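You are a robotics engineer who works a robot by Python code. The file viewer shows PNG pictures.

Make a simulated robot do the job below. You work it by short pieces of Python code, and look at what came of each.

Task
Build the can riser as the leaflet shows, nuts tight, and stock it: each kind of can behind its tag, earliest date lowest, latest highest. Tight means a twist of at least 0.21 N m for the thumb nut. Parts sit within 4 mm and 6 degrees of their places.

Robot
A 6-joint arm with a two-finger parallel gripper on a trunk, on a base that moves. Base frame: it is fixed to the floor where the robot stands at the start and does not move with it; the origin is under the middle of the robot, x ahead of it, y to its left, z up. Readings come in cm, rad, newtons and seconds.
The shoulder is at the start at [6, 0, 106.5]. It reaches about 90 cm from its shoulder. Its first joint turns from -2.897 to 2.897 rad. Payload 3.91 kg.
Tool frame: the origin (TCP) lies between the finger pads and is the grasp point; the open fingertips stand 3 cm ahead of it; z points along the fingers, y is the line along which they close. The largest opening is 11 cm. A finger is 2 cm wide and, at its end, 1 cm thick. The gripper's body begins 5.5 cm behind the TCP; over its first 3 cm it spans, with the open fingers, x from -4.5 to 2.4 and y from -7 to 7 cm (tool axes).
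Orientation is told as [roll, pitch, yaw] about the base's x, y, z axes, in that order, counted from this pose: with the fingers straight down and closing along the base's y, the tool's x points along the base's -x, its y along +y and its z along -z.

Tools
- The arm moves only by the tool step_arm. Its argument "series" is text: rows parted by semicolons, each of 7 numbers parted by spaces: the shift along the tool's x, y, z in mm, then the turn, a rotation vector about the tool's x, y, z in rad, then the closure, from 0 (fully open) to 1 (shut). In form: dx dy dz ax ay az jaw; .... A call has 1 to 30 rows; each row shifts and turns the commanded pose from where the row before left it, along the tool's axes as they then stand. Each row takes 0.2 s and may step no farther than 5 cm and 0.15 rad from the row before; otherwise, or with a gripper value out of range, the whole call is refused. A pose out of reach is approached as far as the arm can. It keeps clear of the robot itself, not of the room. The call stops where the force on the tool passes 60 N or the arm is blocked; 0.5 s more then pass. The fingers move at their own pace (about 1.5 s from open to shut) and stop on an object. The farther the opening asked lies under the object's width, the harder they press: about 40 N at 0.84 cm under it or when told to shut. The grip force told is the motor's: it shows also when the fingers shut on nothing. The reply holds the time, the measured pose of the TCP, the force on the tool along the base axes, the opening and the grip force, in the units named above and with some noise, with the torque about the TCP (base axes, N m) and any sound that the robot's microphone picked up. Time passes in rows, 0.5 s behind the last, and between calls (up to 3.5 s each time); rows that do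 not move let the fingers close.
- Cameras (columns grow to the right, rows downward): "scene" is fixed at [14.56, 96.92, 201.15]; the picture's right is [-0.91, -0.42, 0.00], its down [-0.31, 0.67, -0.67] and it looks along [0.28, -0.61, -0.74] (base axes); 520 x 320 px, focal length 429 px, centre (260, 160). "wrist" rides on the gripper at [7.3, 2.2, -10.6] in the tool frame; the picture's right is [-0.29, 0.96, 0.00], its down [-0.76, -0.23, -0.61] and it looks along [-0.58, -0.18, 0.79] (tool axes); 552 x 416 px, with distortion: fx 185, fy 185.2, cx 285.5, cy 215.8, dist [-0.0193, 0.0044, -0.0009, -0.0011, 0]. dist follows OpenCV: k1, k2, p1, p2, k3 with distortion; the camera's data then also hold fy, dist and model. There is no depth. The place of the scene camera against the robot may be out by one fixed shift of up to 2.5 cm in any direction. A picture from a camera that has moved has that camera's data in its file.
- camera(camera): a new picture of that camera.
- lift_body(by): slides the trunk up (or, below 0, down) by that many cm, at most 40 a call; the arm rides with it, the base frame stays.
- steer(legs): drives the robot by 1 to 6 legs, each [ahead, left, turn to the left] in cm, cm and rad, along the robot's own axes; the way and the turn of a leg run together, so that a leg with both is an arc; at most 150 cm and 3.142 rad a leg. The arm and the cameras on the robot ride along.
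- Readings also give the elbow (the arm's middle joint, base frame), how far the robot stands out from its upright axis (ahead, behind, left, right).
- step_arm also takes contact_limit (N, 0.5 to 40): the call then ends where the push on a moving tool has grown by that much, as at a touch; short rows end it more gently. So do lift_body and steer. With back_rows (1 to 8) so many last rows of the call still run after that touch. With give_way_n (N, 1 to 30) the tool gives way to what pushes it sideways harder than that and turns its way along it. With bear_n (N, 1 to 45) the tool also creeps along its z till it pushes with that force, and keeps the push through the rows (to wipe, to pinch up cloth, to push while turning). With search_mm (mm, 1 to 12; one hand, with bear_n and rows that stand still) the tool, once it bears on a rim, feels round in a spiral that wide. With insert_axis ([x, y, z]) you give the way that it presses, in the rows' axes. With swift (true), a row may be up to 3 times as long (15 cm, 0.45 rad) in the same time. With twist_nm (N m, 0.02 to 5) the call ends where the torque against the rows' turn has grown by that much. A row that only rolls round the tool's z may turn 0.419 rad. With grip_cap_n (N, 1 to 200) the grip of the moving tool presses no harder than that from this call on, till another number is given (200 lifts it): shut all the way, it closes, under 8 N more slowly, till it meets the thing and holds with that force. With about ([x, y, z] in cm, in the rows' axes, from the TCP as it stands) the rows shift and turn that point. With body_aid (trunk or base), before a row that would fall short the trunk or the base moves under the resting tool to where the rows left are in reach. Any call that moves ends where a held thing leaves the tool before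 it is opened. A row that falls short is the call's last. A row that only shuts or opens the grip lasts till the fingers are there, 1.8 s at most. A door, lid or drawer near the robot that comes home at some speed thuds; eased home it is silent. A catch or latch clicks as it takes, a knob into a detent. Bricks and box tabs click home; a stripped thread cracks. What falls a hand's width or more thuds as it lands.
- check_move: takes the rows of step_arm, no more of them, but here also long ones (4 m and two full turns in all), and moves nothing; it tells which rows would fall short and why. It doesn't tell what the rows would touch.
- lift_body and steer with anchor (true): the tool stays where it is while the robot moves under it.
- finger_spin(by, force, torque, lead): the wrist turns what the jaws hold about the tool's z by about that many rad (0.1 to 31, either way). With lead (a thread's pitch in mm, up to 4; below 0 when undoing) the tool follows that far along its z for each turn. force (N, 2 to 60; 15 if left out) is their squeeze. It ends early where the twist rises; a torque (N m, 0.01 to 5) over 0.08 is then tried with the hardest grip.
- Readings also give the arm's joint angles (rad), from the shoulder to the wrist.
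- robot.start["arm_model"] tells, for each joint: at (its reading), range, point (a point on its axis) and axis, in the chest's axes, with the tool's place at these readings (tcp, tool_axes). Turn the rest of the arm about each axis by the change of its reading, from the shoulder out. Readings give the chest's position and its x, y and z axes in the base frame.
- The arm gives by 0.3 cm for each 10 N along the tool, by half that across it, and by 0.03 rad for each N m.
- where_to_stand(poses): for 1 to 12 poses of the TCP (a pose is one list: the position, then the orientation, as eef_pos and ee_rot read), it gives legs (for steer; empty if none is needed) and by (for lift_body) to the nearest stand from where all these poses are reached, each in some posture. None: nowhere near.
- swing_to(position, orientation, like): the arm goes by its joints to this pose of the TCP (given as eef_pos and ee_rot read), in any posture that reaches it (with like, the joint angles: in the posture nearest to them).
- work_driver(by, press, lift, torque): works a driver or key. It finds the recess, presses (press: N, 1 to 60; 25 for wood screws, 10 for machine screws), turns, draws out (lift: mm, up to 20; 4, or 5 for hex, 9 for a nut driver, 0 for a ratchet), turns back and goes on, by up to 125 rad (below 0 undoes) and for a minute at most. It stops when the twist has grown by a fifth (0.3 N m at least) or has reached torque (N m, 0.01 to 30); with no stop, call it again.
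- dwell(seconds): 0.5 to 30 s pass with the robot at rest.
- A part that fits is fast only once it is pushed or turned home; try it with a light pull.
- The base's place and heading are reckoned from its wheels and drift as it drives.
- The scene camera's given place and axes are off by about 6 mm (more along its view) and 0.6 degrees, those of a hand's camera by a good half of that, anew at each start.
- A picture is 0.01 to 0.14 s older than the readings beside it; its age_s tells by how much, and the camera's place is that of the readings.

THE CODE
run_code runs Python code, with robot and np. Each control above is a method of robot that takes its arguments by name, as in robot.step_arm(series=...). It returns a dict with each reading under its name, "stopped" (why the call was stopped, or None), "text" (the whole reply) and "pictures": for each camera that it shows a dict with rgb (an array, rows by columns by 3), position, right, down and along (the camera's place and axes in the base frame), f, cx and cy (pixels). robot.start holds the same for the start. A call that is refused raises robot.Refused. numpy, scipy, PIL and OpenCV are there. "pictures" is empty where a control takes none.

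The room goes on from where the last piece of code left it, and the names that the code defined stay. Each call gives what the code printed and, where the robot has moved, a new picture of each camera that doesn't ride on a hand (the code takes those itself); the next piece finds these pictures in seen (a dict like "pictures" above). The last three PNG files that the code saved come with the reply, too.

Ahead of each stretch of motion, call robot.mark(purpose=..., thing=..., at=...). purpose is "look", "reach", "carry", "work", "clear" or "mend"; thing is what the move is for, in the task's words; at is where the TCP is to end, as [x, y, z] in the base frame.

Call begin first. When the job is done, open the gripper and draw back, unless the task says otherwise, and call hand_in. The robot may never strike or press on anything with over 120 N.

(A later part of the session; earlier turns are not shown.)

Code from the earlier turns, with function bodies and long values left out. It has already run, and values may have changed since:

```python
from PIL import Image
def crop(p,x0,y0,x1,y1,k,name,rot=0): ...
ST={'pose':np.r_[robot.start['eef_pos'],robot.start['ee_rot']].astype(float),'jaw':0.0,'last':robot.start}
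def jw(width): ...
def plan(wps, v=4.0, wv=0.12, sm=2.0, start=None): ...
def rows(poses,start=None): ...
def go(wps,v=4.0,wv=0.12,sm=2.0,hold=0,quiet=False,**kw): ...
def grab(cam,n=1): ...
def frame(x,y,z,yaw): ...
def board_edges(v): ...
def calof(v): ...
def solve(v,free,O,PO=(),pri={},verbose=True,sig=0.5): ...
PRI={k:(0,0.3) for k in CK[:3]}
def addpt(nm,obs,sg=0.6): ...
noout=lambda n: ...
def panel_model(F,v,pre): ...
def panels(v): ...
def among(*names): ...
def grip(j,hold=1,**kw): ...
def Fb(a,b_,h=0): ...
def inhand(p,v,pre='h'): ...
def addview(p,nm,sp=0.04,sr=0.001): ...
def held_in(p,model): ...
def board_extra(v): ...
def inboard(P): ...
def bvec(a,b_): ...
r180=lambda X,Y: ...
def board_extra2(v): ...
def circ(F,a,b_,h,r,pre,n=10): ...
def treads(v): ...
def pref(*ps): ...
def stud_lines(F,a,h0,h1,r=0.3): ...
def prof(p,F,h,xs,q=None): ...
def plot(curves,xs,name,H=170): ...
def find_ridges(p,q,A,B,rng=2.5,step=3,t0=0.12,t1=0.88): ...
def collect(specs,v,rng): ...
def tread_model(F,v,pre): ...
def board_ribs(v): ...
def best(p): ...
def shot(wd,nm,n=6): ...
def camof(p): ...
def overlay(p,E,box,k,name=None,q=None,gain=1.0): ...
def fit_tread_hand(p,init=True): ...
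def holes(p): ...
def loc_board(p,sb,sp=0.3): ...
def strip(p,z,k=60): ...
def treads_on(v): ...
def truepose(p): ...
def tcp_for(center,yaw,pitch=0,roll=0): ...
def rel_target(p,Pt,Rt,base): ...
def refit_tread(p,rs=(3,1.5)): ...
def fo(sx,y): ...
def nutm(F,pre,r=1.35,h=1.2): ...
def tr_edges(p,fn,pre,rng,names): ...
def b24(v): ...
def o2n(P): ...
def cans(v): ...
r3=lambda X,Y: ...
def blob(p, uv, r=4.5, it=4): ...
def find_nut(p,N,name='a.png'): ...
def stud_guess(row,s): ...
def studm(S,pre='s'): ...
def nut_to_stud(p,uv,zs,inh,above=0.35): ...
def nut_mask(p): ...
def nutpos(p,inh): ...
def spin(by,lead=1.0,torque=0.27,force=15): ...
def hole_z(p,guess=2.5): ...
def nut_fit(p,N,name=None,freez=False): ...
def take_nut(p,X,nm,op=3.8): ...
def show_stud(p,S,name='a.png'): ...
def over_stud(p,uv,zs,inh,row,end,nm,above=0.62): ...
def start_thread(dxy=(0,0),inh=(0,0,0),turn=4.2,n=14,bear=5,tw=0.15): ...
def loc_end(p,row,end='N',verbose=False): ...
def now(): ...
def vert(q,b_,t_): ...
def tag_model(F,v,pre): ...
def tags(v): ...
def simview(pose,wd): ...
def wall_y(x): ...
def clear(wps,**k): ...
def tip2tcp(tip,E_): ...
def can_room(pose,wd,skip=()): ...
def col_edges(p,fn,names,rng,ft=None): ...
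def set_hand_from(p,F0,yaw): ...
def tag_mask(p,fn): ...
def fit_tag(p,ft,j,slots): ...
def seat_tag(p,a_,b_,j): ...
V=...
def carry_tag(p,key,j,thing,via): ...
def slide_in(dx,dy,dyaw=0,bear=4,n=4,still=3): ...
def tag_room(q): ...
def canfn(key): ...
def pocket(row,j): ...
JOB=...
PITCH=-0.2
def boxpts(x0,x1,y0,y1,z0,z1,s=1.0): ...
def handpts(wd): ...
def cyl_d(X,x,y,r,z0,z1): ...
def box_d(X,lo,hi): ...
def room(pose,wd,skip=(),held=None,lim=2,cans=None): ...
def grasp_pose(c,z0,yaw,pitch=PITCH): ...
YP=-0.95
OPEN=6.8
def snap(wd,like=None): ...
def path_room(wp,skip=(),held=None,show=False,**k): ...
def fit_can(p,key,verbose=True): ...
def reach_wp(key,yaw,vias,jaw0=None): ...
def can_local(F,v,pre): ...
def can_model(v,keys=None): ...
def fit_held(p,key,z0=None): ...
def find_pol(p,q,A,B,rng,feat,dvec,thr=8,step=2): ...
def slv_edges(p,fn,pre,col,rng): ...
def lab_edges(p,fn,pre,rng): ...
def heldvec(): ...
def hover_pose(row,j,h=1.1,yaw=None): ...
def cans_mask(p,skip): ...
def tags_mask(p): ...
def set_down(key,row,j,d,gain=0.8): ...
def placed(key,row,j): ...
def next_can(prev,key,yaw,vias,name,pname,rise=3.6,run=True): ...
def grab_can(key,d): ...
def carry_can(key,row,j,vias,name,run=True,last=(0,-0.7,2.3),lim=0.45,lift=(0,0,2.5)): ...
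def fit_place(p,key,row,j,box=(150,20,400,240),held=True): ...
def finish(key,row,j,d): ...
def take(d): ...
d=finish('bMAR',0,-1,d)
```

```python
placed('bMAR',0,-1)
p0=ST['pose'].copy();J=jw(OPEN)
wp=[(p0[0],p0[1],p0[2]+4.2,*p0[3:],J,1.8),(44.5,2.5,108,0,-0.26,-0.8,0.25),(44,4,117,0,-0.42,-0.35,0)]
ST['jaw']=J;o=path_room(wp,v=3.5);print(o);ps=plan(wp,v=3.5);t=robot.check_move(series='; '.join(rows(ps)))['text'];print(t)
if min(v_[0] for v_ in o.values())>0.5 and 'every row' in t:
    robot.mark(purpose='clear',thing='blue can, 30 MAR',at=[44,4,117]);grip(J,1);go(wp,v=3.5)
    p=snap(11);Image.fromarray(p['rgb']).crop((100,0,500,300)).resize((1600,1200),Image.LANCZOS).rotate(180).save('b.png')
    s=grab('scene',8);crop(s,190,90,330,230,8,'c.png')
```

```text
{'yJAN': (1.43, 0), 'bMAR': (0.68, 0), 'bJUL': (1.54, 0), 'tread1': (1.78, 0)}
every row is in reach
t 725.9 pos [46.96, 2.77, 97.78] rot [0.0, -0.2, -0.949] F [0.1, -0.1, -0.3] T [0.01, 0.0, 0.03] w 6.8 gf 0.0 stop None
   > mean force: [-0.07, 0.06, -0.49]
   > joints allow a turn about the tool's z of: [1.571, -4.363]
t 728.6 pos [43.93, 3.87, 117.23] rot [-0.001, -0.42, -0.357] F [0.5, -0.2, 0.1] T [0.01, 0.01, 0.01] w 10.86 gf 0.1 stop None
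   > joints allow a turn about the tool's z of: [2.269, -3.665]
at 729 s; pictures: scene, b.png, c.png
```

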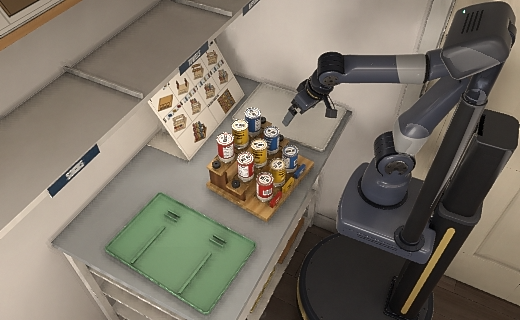

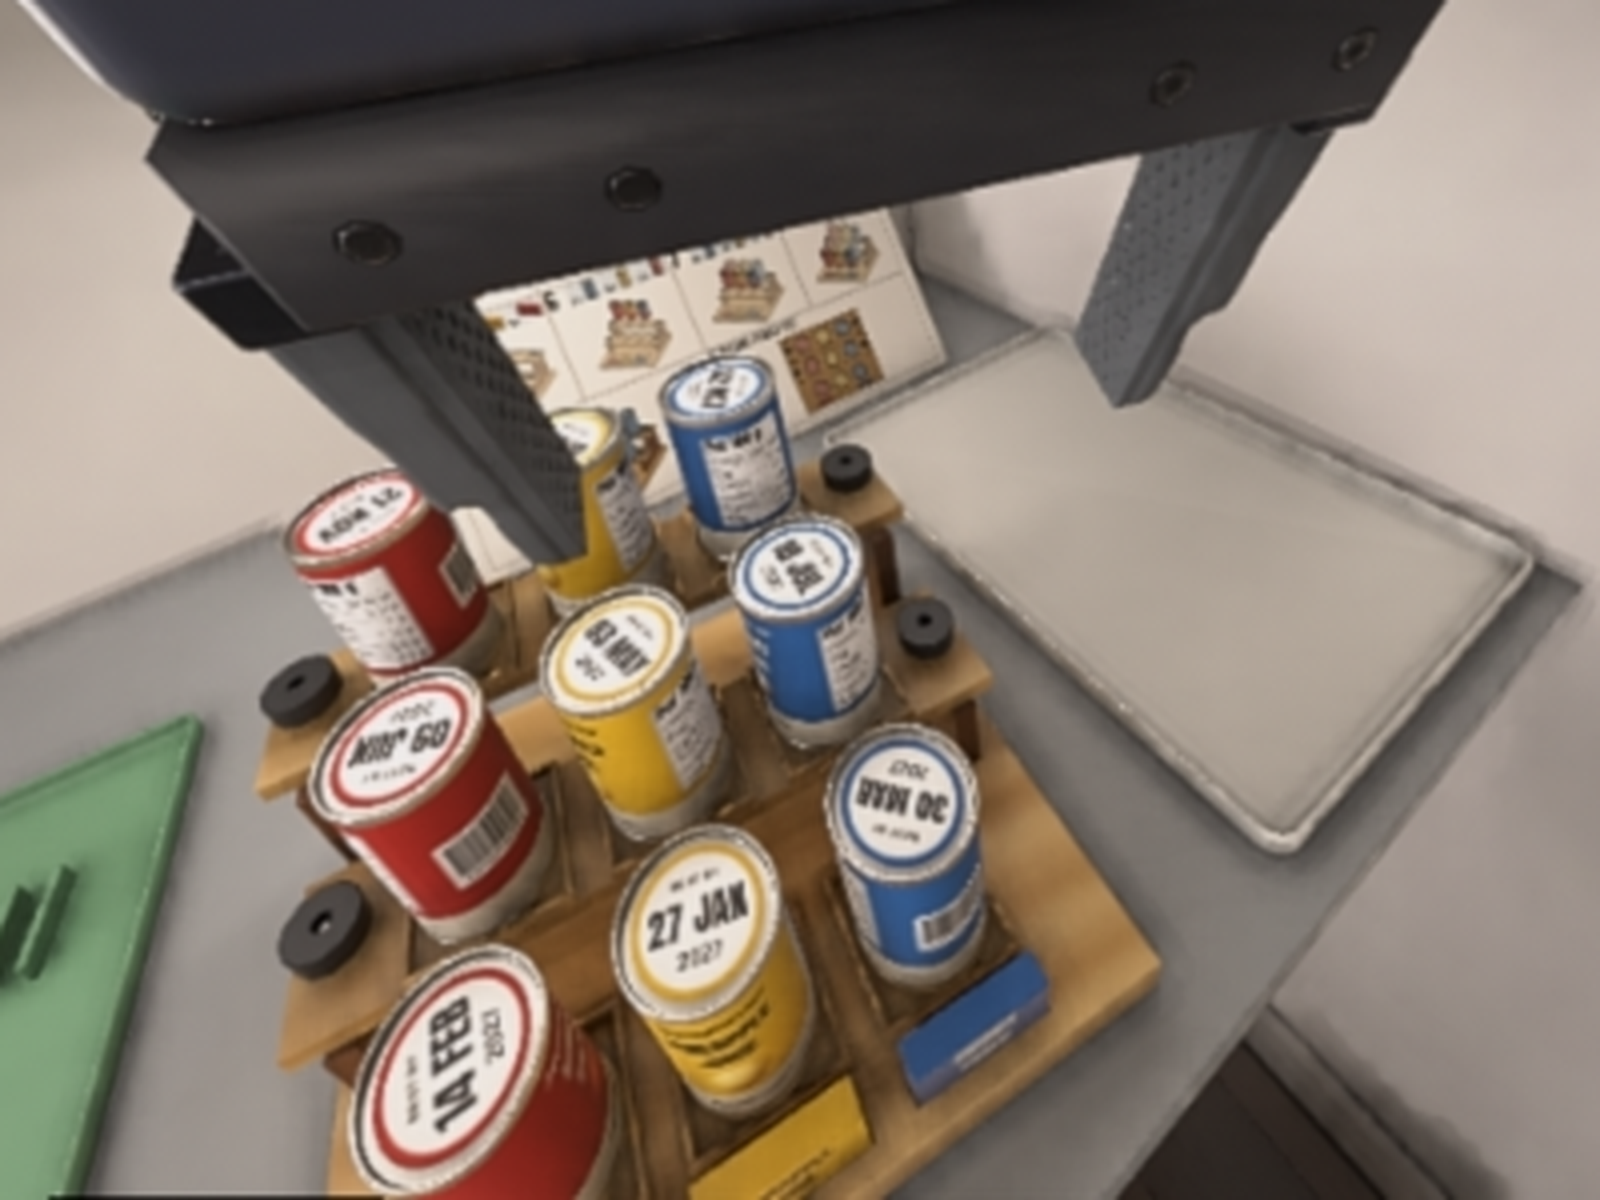

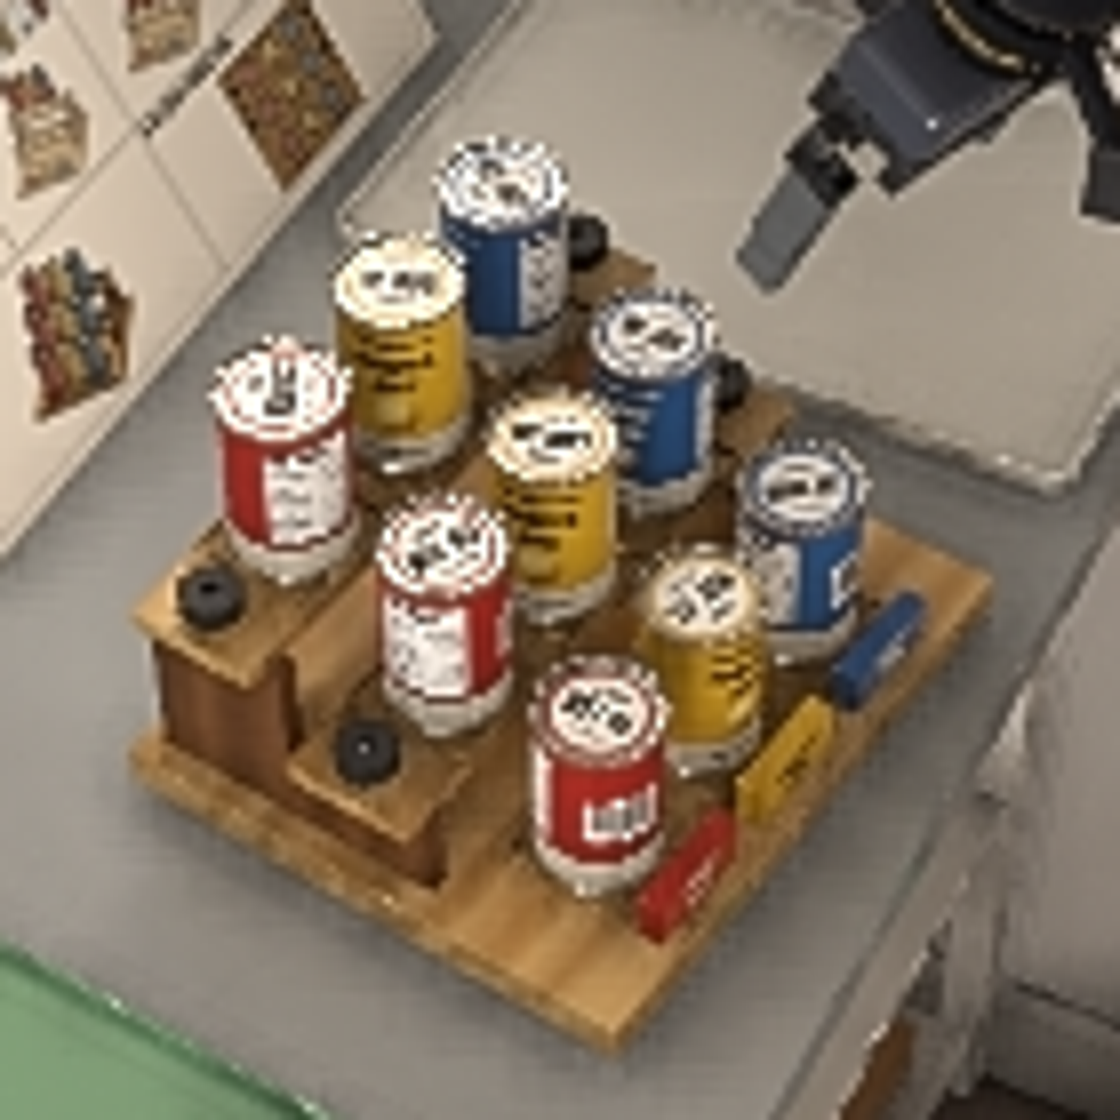

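```python
placed('bMAR',0,-1)
m0=p['mask'].copy();p['mask']=m0|cans_mask(p,[])|tags_mask(p)
for k in p['ks']:PRI[k]=(0,{'x':.4,'y':.4,'z':0.15,'a':.002,'b':.002,'c':.003}[k[-1]])
for rng in(3,1.5):
    O=collect([(p,board_edges,pref('out3')),(p,treads_on,pref('aend bend asideNM bsideNM')),(p,board_ribs,pref('rc'))],V,rng);V.update(solve(V,p['ks'],O,(),PRI,verbose=rng<2))
p['mask']=m0
for k,row,j in JOB:
    fn=canfn(k);u=dict(V)
    for kk in(k+'x',k+'y'):PRI[kk]=(V[kk],1.0)
    O=lab_edges(p,fn,k,2.5);u=solve(V,[k+'x',k+'y'],O,(),PRI,verbose=False)
    print(k,'top off its place, mm',np.round(10*(np.array([u[k+'x'],u[k+'y']])-pocket(row,j)[:2]),1),len(O))
E={k:e for k,e in can_model(V).items() if 'lab' in k}
for j in(-1,0,1):E.update({k:e for k,e in tag_model(frame(*Fb(V['tx'],j*V['ty'],-0.78),V['byaw']+np.pi/2),V,'t%d'%j).items() if 'top' in k})
E.update({k:e for k,e in treads_on(V).items() if 'end' in k});E['o']=board_edges(V)['out3']
overlay(p,E,(190,0,450,230),6,'a.png')
```

```text
W112_x=0.1457(0.06)  W112_y=-0.1342(0.076)  W112_z=0.05514(0.054)  W112_a=0.001215(0.0023)  W112_b=-0.0004798(0.002)  W112_c=0.008049(0.0026)
rms 0.6659566358156629 84
rNOV top off its place, mm [1.5 1.5] 8
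yAUG top off its place, mm [0.8 0.1] 5
bOCT top off its place, mm [2.4 0.7] 15
rJUN top off its place, mm [ 0.8 -0.2] 16
yMAY top off its place, mm [ 0.6 -0.3] 16
bJUL top off its place, mm [ 1.5 -0.3] 16
rFEB top off its place, mm [1.1 1. ] 16
yJAN top off its place, mm [ 1.7 -0.1] 16
bMAR top off its place, mm [ 1.5 -2.1] 16
at 729 s; pictures: a.png
```

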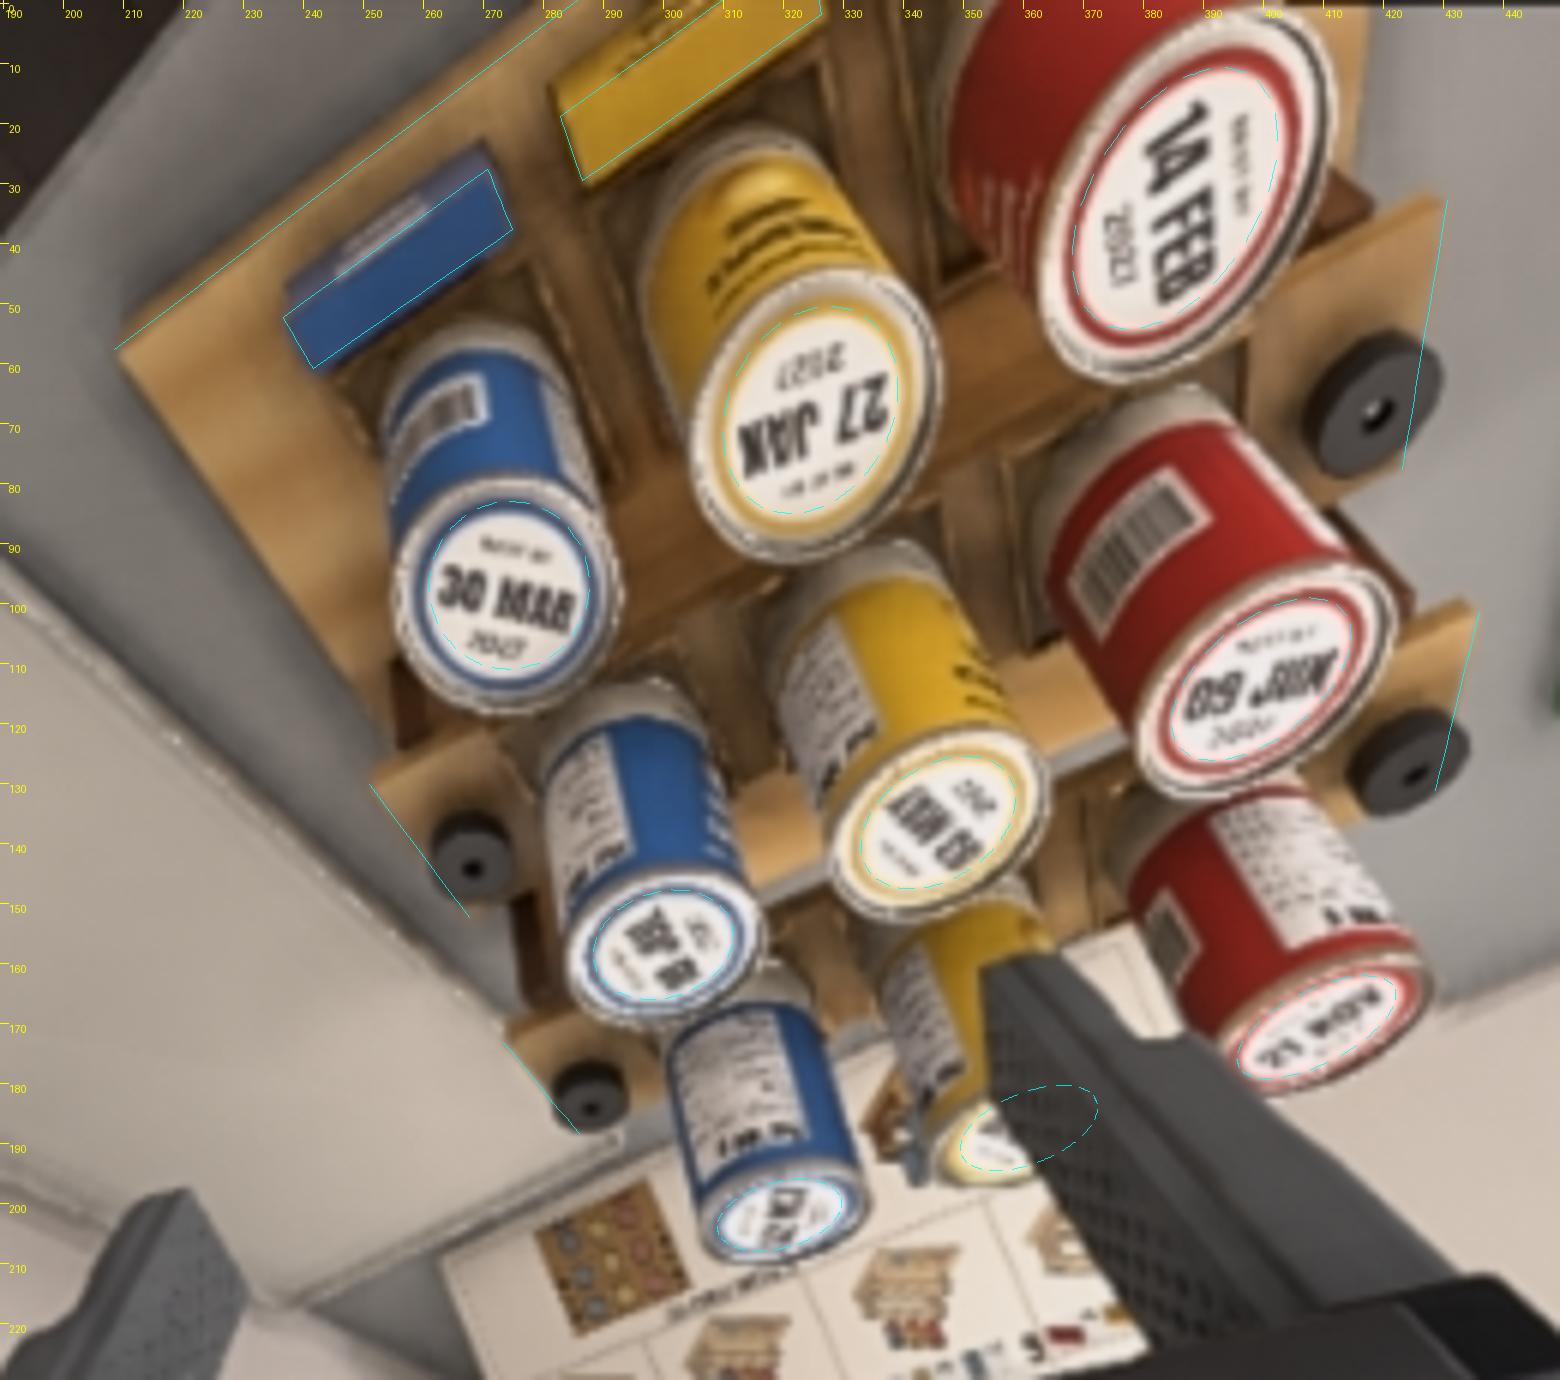

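Request:
hand_in()

```text
Handed in.
```

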